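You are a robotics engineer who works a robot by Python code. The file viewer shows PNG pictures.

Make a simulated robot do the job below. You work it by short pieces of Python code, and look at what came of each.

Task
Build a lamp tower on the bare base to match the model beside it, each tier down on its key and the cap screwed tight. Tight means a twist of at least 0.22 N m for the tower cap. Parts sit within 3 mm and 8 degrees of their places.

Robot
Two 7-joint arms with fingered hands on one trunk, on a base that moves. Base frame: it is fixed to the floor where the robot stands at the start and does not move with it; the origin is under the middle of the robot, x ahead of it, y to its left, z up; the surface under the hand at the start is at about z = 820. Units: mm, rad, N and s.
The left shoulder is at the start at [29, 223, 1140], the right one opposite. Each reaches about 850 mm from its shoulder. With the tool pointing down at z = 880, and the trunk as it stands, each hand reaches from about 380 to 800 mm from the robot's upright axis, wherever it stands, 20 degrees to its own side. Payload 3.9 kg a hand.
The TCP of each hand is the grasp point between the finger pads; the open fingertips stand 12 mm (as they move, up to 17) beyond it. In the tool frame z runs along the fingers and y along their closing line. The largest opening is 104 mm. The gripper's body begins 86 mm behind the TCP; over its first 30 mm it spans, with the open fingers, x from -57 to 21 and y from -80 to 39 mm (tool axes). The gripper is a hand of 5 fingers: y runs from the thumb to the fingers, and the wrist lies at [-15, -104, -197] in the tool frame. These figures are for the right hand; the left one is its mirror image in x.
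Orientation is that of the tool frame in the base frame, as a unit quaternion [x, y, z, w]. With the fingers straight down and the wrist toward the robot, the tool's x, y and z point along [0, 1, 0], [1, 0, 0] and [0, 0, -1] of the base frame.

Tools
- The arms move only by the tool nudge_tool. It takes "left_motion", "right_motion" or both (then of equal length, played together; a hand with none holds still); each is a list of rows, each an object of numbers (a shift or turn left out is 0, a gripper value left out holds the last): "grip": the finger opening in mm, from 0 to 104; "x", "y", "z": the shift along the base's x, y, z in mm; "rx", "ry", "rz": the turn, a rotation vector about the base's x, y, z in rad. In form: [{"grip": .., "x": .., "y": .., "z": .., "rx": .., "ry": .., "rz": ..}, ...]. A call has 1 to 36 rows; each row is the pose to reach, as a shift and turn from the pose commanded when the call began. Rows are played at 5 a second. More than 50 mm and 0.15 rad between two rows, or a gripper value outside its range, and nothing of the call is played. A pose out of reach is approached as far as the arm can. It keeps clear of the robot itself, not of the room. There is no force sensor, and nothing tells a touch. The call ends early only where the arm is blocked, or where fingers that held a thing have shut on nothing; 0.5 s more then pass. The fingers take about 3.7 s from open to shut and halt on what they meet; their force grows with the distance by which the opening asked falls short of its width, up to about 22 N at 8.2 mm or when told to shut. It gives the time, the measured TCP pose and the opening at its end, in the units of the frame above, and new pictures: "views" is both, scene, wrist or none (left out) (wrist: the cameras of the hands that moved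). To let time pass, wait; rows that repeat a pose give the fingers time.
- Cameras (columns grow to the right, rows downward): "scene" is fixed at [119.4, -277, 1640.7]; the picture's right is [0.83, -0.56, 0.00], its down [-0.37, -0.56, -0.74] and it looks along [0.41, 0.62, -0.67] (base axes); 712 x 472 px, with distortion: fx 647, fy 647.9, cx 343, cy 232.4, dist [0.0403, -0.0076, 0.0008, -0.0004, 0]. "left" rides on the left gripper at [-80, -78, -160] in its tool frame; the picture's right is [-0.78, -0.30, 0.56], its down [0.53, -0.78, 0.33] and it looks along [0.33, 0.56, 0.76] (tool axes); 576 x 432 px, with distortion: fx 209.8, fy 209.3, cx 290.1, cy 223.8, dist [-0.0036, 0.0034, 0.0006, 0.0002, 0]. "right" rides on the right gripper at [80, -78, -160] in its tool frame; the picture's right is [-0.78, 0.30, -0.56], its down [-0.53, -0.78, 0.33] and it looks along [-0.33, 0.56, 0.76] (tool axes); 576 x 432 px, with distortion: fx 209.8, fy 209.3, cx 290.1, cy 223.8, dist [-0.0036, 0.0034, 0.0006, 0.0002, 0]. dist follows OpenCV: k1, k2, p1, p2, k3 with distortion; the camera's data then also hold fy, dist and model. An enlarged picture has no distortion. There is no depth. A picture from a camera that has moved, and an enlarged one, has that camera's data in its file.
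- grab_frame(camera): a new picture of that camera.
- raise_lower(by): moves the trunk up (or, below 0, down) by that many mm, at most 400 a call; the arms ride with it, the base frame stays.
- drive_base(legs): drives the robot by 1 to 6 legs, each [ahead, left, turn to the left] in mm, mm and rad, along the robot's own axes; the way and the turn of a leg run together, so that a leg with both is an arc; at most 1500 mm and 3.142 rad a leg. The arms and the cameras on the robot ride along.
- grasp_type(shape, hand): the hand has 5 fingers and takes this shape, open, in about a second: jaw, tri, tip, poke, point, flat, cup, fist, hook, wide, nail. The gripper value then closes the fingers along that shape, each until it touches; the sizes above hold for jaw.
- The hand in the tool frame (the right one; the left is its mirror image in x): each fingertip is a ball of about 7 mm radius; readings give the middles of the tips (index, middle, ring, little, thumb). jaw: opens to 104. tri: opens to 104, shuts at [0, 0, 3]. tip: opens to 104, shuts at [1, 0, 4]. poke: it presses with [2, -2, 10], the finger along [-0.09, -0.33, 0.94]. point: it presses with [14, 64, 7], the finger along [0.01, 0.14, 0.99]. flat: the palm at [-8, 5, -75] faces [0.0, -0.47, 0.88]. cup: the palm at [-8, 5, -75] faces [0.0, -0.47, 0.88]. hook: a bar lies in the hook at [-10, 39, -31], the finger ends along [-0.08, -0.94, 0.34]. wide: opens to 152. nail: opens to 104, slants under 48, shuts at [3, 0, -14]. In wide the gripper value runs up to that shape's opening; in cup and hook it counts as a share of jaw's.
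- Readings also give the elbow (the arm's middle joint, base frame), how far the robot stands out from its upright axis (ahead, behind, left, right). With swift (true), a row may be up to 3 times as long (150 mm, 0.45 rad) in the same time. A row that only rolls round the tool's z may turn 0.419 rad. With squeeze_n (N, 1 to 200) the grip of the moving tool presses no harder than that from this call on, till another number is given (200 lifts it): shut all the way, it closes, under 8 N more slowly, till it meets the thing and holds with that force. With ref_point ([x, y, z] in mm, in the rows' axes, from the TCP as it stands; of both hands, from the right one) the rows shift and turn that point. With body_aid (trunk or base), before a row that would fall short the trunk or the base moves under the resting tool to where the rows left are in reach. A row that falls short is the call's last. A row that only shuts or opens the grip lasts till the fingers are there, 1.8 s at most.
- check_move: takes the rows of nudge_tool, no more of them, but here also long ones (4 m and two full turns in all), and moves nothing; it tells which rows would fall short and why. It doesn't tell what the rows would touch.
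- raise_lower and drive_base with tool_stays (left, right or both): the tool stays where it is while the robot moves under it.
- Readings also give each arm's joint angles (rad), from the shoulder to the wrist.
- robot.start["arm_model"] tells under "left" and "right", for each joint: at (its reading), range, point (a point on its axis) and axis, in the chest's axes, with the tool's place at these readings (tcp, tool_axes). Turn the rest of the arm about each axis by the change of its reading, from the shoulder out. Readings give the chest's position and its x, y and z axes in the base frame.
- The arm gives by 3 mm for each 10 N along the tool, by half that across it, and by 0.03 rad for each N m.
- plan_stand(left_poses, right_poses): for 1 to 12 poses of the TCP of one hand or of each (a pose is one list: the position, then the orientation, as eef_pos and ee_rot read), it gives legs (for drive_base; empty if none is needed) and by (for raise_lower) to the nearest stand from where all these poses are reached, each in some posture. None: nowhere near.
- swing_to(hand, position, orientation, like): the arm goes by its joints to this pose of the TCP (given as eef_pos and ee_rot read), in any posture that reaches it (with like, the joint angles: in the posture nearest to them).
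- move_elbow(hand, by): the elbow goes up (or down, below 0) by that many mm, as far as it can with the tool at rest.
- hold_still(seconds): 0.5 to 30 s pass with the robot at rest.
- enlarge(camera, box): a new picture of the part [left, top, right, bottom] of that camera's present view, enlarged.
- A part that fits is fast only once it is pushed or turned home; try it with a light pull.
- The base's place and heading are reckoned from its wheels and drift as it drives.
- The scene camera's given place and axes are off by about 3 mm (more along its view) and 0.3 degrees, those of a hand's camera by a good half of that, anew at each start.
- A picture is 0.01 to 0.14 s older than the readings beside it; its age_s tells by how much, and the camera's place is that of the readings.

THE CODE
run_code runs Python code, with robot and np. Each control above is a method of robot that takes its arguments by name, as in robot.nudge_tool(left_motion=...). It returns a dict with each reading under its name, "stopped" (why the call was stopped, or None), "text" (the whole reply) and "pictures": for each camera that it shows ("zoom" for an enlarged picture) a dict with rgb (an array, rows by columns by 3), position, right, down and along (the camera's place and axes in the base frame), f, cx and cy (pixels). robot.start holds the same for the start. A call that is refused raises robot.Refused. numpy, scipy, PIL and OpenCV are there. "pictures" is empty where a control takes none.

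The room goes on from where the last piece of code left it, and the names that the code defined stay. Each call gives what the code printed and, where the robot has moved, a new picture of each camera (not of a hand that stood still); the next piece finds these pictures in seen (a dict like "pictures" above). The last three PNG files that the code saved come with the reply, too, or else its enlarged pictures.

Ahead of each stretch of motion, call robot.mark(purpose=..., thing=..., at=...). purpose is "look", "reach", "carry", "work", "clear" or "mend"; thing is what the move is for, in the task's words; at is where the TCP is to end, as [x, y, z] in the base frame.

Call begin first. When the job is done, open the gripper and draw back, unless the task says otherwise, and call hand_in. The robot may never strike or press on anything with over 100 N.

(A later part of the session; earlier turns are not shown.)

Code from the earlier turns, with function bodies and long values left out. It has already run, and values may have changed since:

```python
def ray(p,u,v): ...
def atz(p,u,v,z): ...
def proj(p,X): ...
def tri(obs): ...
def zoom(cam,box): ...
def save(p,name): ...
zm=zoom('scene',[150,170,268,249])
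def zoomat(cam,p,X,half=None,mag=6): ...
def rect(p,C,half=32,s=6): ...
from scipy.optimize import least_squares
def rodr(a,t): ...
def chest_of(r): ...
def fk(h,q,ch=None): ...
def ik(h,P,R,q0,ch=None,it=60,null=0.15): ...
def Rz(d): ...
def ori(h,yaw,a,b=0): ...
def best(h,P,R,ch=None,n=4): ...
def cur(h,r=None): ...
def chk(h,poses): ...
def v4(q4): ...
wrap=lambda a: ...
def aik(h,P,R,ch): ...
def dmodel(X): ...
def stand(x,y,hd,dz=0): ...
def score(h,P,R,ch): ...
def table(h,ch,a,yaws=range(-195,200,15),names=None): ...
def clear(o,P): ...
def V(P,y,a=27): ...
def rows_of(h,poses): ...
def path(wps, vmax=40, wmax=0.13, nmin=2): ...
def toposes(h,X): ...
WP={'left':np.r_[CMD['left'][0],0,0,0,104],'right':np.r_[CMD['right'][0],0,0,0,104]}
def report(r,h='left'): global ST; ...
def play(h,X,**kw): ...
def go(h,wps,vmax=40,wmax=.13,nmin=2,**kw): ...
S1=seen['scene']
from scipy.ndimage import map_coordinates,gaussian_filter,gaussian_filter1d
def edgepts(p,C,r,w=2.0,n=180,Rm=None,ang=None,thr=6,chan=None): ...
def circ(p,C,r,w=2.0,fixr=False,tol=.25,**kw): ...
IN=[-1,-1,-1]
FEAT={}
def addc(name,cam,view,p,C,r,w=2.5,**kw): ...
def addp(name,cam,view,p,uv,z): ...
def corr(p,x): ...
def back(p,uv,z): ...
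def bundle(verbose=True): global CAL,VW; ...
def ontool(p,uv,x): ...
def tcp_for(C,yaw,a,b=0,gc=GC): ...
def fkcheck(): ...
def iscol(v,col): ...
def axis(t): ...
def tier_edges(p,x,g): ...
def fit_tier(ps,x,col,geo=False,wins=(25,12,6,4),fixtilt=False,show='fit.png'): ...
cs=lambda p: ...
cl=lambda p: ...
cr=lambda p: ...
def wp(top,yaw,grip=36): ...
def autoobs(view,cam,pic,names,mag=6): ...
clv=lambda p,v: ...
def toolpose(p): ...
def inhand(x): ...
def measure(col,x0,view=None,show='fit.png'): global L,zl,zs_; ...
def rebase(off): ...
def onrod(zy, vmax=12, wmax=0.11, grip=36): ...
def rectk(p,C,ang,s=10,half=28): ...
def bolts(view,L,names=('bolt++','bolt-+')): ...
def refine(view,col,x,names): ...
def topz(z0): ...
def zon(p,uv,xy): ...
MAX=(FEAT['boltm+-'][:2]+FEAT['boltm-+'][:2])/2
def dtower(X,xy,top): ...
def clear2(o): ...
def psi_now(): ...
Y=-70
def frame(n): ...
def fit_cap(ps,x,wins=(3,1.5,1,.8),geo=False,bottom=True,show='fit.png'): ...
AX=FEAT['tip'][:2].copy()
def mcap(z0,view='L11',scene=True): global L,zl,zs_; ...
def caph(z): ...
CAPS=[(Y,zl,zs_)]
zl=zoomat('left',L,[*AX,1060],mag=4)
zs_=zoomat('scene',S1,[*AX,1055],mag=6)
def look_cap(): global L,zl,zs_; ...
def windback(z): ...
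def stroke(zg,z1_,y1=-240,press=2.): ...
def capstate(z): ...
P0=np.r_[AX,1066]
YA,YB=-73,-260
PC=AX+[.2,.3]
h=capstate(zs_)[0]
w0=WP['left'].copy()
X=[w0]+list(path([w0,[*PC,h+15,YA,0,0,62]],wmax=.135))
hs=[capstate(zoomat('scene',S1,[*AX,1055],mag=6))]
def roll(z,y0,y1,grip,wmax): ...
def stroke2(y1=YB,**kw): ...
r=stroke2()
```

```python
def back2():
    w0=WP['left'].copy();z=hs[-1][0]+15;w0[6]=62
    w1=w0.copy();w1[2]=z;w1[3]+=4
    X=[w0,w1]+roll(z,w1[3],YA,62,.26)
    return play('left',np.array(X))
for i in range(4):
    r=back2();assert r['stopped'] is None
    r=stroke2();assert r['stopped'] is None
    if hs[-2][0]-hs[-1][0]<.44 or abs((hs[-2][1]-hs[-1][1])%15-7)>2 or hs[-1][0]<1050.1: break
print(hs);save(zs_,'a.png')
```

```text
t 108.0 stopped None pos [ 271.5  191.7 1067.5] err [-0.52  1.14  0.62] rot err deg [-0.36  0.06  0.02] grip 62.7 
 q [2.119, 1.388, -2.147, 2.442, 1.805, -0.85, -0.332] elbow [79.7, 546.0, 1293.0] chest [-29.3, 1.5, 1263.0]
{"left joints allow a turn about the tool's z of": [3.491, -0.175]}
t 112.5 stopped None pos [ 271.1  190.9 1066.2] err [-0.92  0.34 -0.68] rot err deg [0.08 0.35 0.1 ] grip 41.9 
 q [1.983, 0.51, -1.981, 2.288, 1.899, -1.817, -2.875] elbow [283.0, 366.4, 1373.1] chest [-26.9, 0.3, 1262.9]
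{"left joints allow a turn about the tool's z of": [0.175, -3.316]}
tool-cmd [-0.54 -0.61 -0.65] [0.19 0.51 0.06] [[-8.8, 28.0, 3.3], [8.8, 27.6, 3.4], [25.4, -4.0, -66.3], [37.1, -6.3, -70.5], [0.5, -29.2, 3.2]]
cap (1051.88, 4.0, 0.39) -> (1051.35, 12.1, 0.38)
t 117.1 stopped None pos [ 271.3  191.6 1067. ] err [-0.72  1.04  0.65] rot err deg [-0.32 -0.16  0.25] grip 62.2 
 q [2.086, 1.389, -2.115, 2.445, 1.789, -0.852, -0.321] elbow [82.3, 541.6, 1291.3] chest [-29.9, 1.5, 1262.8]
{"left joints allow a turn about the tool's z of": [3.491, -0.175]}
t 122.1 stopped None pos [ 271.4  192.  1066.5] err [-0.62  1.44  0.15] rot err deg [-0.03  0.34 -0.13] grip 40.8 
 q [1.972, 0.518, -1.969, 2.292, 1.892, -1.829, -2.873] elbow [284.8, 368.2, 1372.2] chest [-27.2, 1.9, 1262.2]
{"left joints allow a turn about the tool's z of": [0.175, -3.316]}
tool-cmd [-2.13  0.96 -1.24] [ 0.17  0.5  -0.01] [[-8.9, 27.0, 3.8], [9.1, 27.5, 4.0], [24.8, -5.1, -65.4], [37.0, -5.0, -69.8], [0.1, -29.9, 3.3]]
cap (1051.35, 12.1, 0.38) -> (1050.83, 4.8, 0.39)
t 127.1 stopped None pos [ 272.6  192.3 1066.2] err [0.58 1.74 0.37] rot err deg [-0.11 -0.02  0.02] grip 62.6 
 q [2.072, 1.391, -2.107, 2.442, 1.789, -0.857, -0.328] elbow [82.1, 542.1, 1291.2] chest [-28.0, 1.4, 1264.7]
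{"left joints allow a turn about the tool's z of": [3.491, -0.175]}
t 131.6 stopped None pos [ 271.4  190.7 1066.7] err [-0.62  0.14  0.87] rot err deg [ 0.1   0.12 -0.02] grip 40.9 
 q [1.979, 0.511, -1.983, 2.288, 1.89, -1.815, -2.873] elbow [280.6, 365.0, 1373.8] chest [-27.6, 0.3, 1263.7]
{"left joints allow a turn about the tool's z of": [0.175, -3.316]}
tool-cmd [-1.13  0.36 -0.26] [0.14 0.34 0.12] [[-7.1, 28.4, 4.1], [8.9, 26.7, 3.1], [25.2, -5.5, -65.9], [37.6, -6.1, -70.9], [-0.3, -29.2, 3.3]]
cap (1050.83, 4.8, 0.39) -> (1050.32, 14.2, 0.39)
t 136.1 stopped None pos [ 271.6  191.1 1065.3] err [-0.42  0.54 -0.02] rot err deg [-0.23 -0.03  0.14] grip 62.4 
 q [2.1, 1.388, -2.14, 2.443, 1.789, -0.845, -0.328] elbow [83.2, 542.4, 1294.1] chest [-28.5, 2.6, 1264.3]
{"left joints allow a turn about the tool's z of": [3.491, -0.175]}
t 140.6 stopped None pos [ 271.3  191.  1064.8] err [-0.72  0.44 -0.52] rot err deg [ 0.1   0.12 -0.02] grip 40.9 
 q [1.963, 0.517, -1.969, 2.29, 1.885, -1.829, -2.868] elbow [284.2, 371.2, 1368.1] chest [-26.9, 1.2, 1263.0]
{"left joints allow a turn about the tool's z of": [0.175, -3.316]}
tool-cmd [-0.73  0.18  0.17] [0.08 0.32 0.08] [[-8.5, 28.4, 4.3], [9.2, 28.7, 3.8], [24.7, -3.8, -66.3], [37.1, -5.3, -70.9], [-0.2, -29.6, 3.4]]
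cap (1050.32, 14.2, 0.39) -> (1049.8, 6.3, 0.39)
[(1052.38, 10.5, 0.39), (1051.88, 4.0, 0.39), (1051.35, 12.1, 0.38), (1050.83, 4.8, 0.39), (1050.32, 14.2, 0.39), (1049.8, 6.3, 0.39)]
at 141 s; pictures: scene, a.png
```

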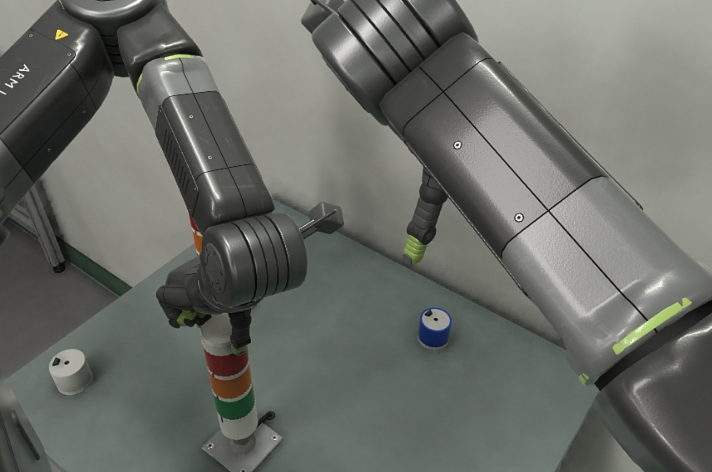

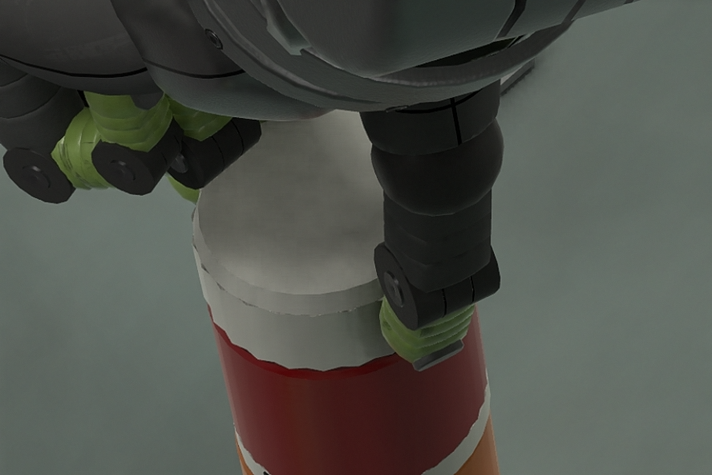

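```python
r=back2();assert r['stopped'] is None
r=stroke2()
save(np.hstack([CAPS[-2][1]['rgb'],zl['rgb']]),'b.png');save(zs_,'a.png')
```

```text
t 145.1 stopped None pos [ 272.1  191.5 1064. ] err [ 0.08  0.94 -0.8 ] rot err deg [-0.24  0.08  0.02] grip 62.3 
 q [2.047, 1.389, -2.08, 2.44, 1.789, -0.859, -0.326] elbow [82.4, 541.9, 1288.7] chest [-28.4, 2.0, 1263.6]
{"left joints allow a turn about the tool's z of": [3.491, -0.175]}
t 149.6 stopped None pos [ 270.7  190.9 1063.5] err [-1.32  0.34 -1.3 ] rot err deg [-0.02  0.23 -0.36] grip 41.5 
 q [1.965, 0.518, -1.97, 2.292, 1.881, -1.827, -2.875] elbow [286.0, 369.8, 1369.3] chest [-28.9, 1.5, 1262.4]
{"left joints allow a turn about the tool's z of": [0.175, -3.316]}
tool-cmd [-1.75  0.27 -1.15] [-0.    0.28 -0.26] [[-8.9, 27.9, 4.0], [8.9, 28.4, 4.0], [24.7, -4.0, -65.0], [36.5, -5.1, -71.0], [-0.3, -29.9, 2.0]]
cap (1049.8, 6.3, 0.39) -> (1049.35, 0.1, 0.42)
at 150 s; pictures: scene, b.png, a.png
```

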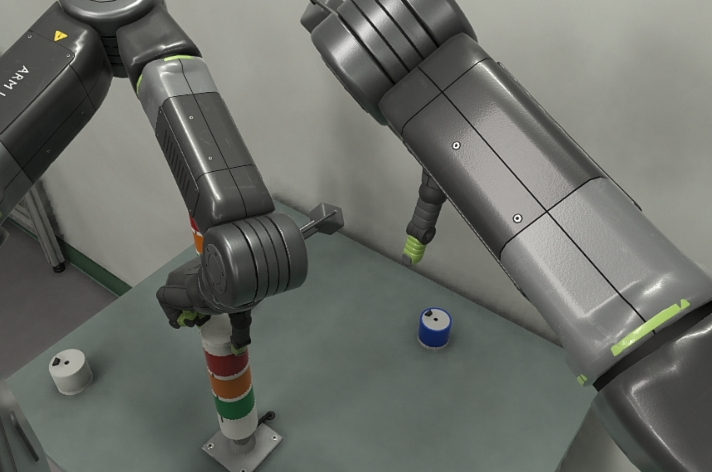

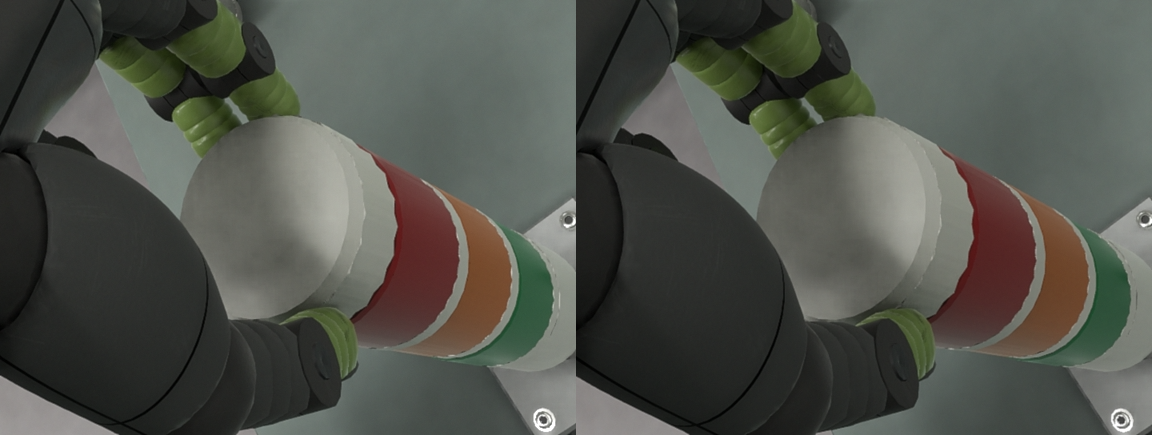

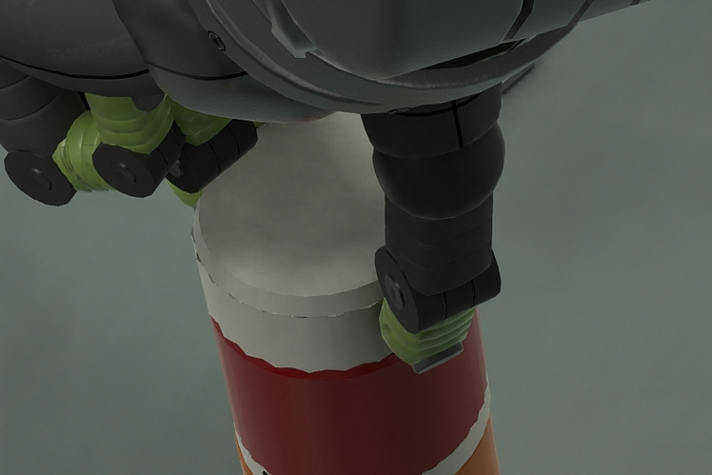

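```python
def handphase(z,yaw):
    p=cl(z);C=circ(p,[*AX,1069.5],23,2.5,chan=IN,thr=4)[0]
    d=p['position']-C;az=np.degrees(np.arctan2(d[1],d[0]));th=np.radians(az+np.arange(-12,55,.5));zz=np.arange(1043,1056,.05)
    P=np.stack([np.repeat(C[0]+24.57*np.cos(th),len(zz)),np.repeat(C[1]+24.57*np.sin(th),len(zz)),np.tile(zz,len(th))],1);uv=proj(p,P)
    g=map_coordinates(gaussian_filter(p['rgb'][...,1].astype(float),.6),[uv[:,1],uv[:,0]],order=1).reshape(len(th),-1)
    e=zz[gaussian_filter1d(g,6,axis=1,order=1).argmax(1)];t=th-th.mean()
    A=np.c_[np.ones(len(th)),t,np.cos(24*th),np.sin(24*th),t*t]
    f=least_squares(lambda x:A@x-e,[np.median(e),0,0,0,0],loss='cauchy',f_scale=.3).x
    ph=np.degrees(np.arctan2(f[3],f[2]))/24
    return dict(world=round(float(ph%15),1),inhand=round(float((ph-yaw)%15),1),amp=round(float(np.hypot(f[2],f[3])),2))
for c in CAPS[-3:]: print(handphase(c[1],c[0]))
r=back2()
z=WP['left'][2]
r=play('left',np.array([[*PC,z,YA,0,0,36]]));look_cap();print(capstate(zs_),handphase(zl,YA))
def turn(d,**kw):
    y=WP['left'][3];r=play('left',np.array(roll(z,y,y-d,36,.11)),**kw);look_cap();hp=handphase(zl,y-d);print('yaw',y-d,hp);return hp
hp=turn(52)
save(np.hstack([CAPS[-2][1]['rgb'],zl['rgb']]),'b.png');save(zs_,'a.png')
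```

```text
{'world': 14.7, 'inhand': 4.7, 'amp': 0.62}
{'world': 7.0, 'inhand': 12.0, 'amp': 0.64}
{'world': 0.1, 'inhand': 5.1, 'amp': 0.67}
t 154.1 stopped None pos [ 272.6  192.2 1064.3] err [ 0.58  1.64 -0.05] rot err deg [-0.03  0.23 -0.09] grip 63.3 
 q [2.121, 1.381, -2.162, 2.44, 1.798, -0.843, -0.335] elbow [82.5, 538.4, 1296.3] chest [-28.1, 1.1, 1263.5]
{"left joints allow a turn about the tool's z of": [3.491, -0.175]}
t 155.5 stopped None pos [ 273.1  191.7 1064.1] err [ 1.08  1.14 -0.25] rot err deg [-0.03  0.23 -0.09] grip 42.3 
 q [2.119, 1.381, -2.162, 2.438, 1.799, -0.841, -0.339] elbow [82.5, 538.4, 1296.3] chest [-28.4, 1.5, 1263.1]
{"left joints allow a turn about the tool's z of": [3.491, -0.175]}
tool-cmd [ 0.61 -1.25 -0.01] [-0.12 -0.02 -0.15] [[-9.6, 29.2, 3.7], [9.2, 28.7, 3.6], [25.3, -6.9, -60.1], [35.4, -8.3, -65.5], [-0.1, -29.3, 2.6]]
(1049.34, 0.0, 0.44) {'world': 0.6, 'inhand': 13.6, 'amp': 0.67}
t 157.9 stopped None pos [ 273.7  190.4 1064. ] err [ 1.68 -0.16 -0.35] rot err deg [-0.11  0.03  0.56] grip 41.6 
 q [1.923, 1.112, -1.988, 2.154, 2.279, -1.194, -1.347] elbow [164.6, 504.2, 1312.2] chest [-27.8, -0.2, 1264.0]
{"left joints allow a turn about the tool's z of": [2.618, -1.047]}
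tool-cmd [ 0.48 -0.83 -0.25] [-0.3  -0.1   0.64] [[-8.9, 28.3, 4.2], [9.1, 26.3, 4.7], [25.2, -4.8, -65.3], [36.9, -5.2, -71.0], [-1.9, -28.6, 2.5]]
yaw -125.0 {'world': 0.5, 'inhand': 5.5, 'amp': 0.63}
at 158 s; pictures: scene, left, b.png, a.png
```

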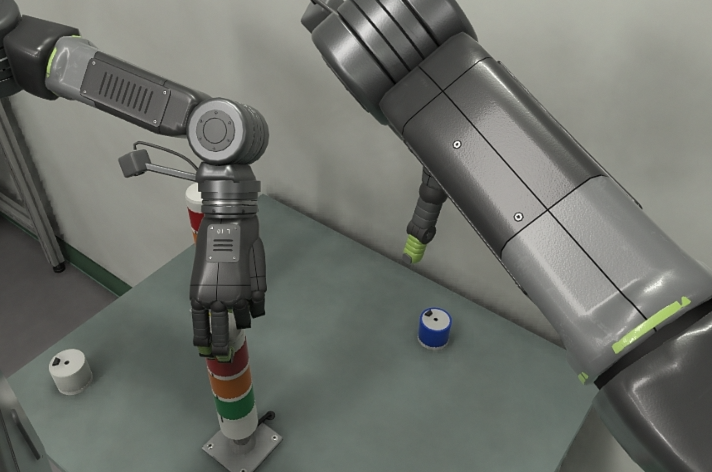

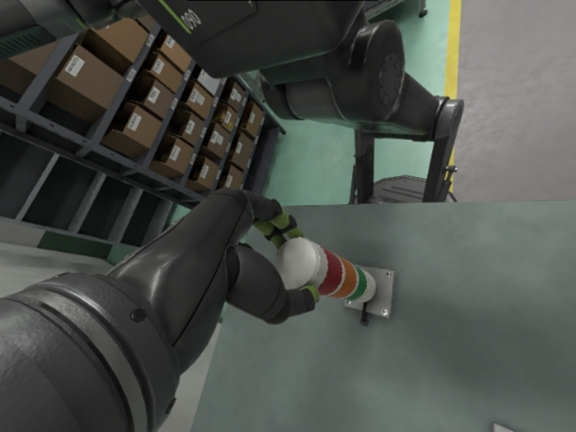

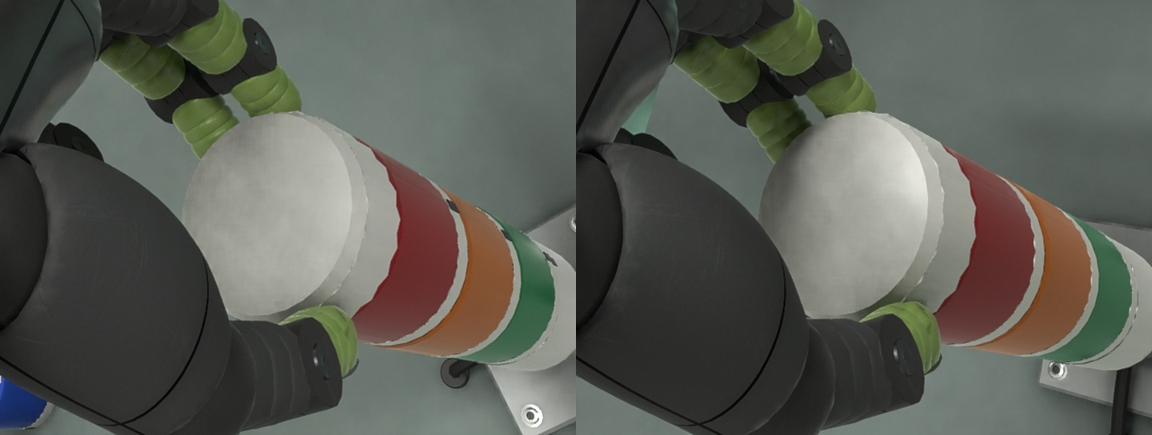

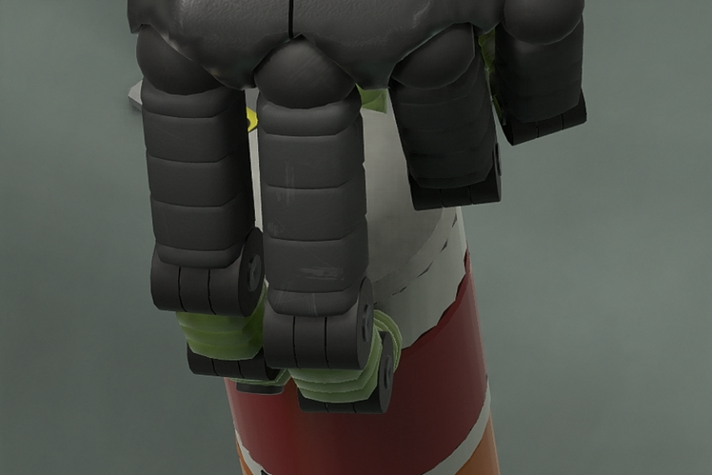

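```python
hp=turn(22,squeeze_n=20)
save(np.hstack([CAPS[-2][1]['rgb'],zl['rgb']]),'b.png')
```

```text
t 159.3 stopped None pos [ 273.6  189.9 1063.9] err [ 1.58 -0.66 -0.45] rot err deg [-0.05 -0.1   0.79] grip 41.8 
 q [1.881, 0.979, -1.951, 2.075, 2.321, -1.374, -1.627] elbow [198.4, 488.8, 1317.7] chest [-27.9, -0.3, 1263.7]
{"left joints allow a turn about the tool's z of": [2.094, -1.396]}
tool-cmd [ 1.32 -1.82 -0.57] [-0.28 -0.17  0.79] [[-8.9, 28.3, 4.2], [10.2, 26.6, 3.9], [25.2, -4.8, -65.3], [36.9, -5.2, -71.0], [-1.9, -28.6, 2.5]]
yaw -147.0 {'world': 11.8, 'inhand': 8.8, 'amp': 0.63}
at 159 s; pictures: scene, left, b.png
```

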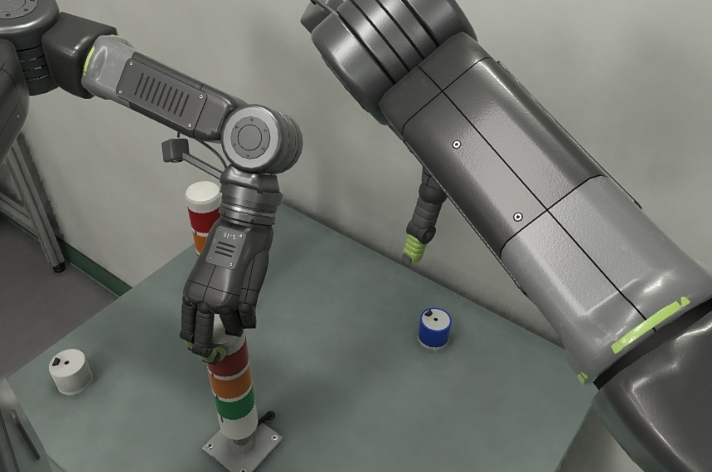

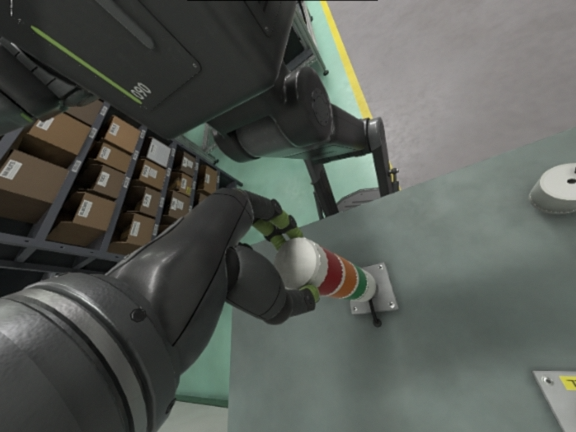

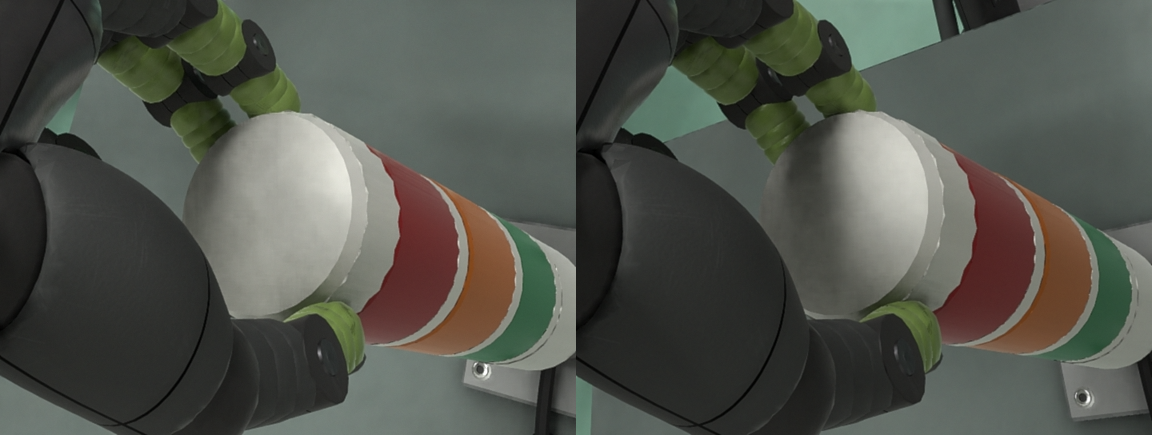

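```python
def polar(z):
    p=cl(z);C=circ(p,[*AX,1069.5],23,2.5,chan=IN,thr=4)[0];im=rect(p,C,24,6).astype(float).mean(2)
    hp_=(gaussian_filter(im,2)-gaussian_filter(im,6))/gaussian_filter(im,6);hp_-=gaussian_filter(hp_,6)
    th=np.radians(np.arange(0,360,1.));rr=np.arange(4,17,.25)*6
    return np.clip(map_coordinates(hp_,[143.5-np.outer(np.sin(th),rr),143.5+np.outer(np.cos(th),rr)],order=1),-.01,.01)
pp=[polar(c[1]) for c in CAPS[-4:]]
for a_,b_ in zip(pp[:-1],pp[1:]):
    cc=np.array([np.corrcoef(np.roll(a_,k,0).ravel(),b_.ravel())[0,1] for k in range(-70,15)]);print('cap turned',cc.argmax()-70,cc.max().round(2))
robot.mark(purpose='clear',thing='tower cap',at=[300,270,1190])
w0=WP['left'].copy();w0[6]=70
r=play('left',[w0]);look_cap();print(handphase(zl,w0[3]))
```

```text
cap turned -64 0.04
cap turned -47 0.14
cap turned -22 0.1
t 161.0 stopped None pos [ 271.5  192.  1063.8] err [-0.52  1.44 -0.55] rot err deg [-0.26  0.01  0.03] grip 69.4 
 q [1.881, 0.977, -1.95, 2.072, 2.321, -1.384, -1.641] elbow [203.0, 482.1, 1316.2] chest [-27.8, 1.5, 1263.0]
{"left joints allow a turn about the tool's z of": [2.094, -1.396]}
tool-cmd [-0.22  0.65 -0.4 ] [-0.4  -0.07 -0.03] [[-9.3, 42.2, 3.4], [9.3, 42.0, 4.3], [25.0, -6.3, -56.6], [36.8, -7.8, -62.6], [0.4, -42.6, 2.8]]
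{'world': 12.3, 'inhand': 9.3, 'amp': 0.61}
at 161 s; pictures: scene, left, 260_zoom.png, 261_zoom.png
```

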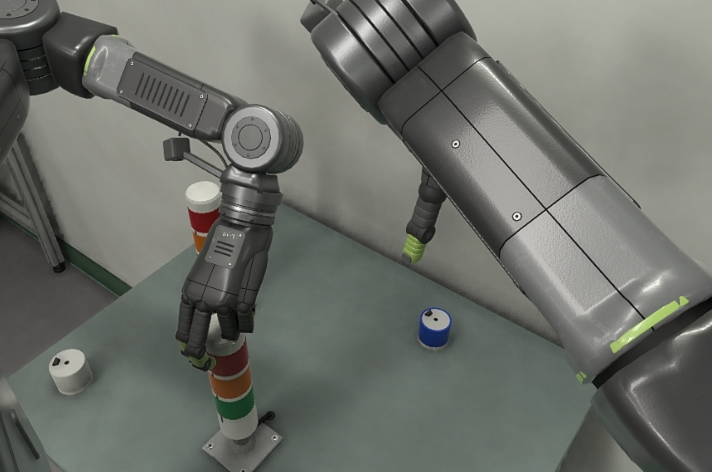

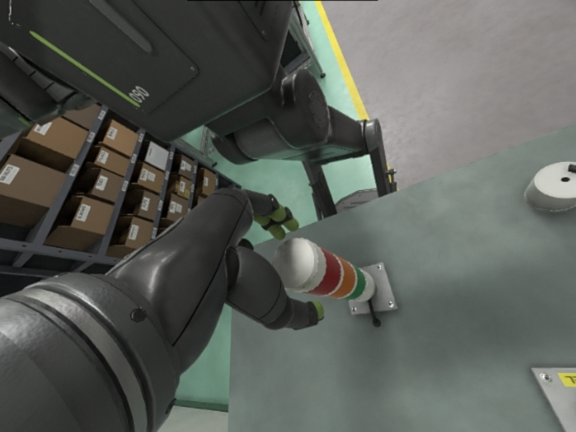

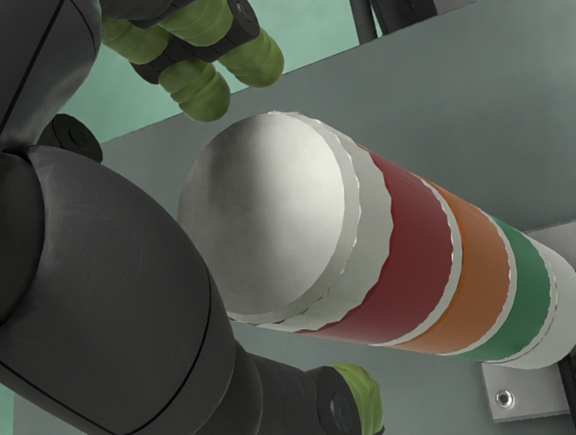

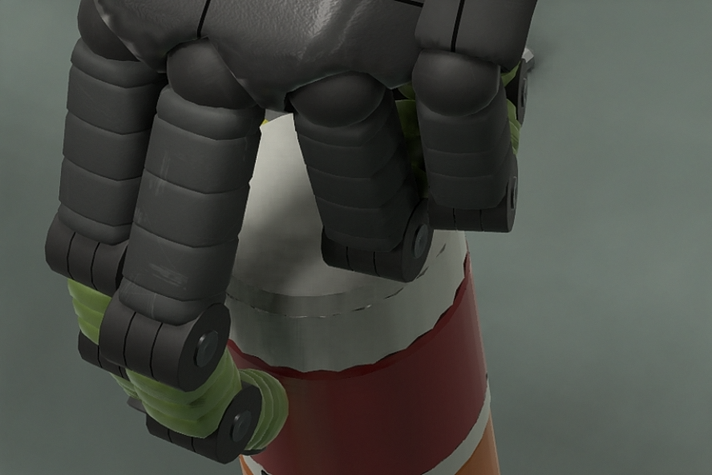

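```python
robot.mark(purpose='clear',thing='tower cap',at=[295,280,1180])
X=path([WP['left'],[273,196,1115,-145,0,0,80],[295,280,1180,-130,0,0,100]],vmax=30)
c=chk('left',toposes('left',X))['text'];assert c.startswith('every'),c
r=play('left',X)
zf=zoomat('scene',S1,[*AX,1055],mag=6);print(capstate(zf));caph(zf);print('model',zon(cs(zm),(315.5,127),MAX))
zbl=zoomat('scene',S1,FEAT['blue'][:3]);print('blue',circ(cs(zbl),FEAT['blue'][:3],21.45,2.5,chan=IN)[:3],FEAT['blue'])
zt=zoom('scene',[140,312,330,440]);zmm=zoom('scene',[120,175,310,303])
save(np.vstack([zt['rgb'],zmm['rgb']]),'a.png')
```

```text
t 162.9 stopped None pos [ 296.1  280.8 1179.2] err [ 1.1  0.8 -0.8] rot err deg [0.   0.   0.01] grip 95.0 
 q [2.121, 1.206, -1.864, 1.895, 2.475, -1.7, -1.492] elbow [127.0, 524.7, 1330.2] chest [-28.0, 1.9, 1262.6]
{"left joints allow a turn about the tool's z of": [1.745, -2.094]}
(1049.32, 12.6, 0.42)
top [ 271.79  190.38 1069.31] tilt [0.07 0.19] bottom [ 271.76  190.31 1049.31] [(166, 180), (71, 87)] 
cap top on axis [ 271.76  190.28 1069.44]
model [ 358.56  430.55 1069.64]
blue (array([611.13, 188.28, 864.58]), 21.41, 178) [611.08 188.31 864.58  21.46]
at 163 s; pictures: scene, left, a.png
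```

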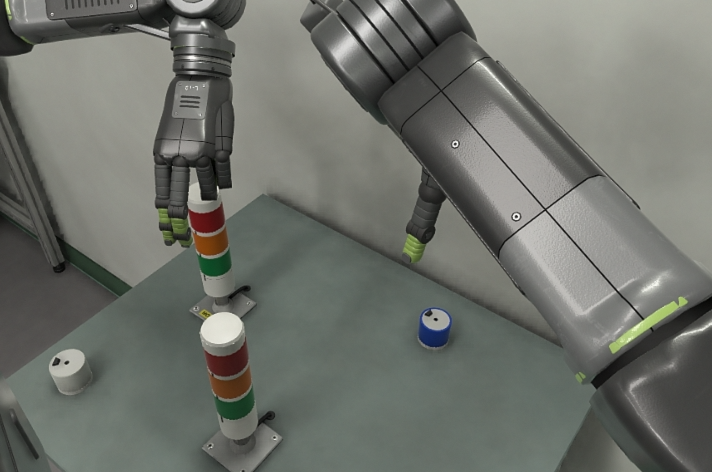

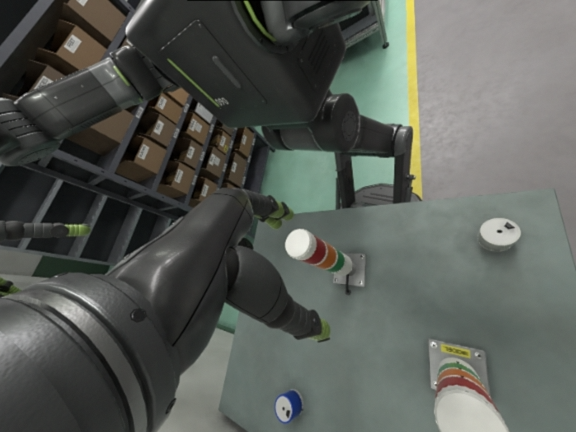

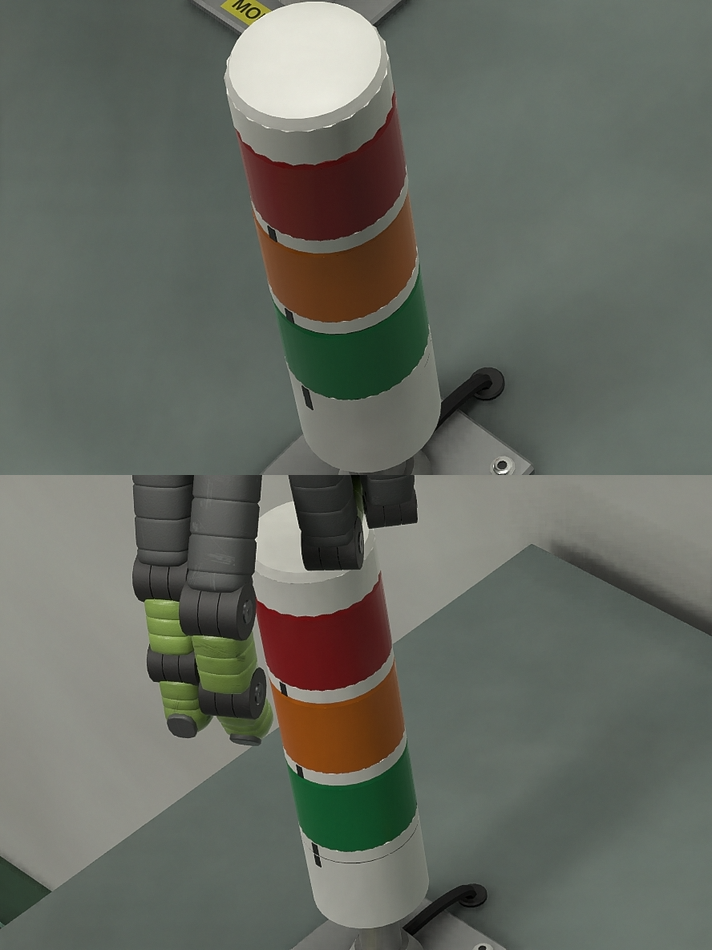

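Request:
hand_in()

```text
Handed in.
```

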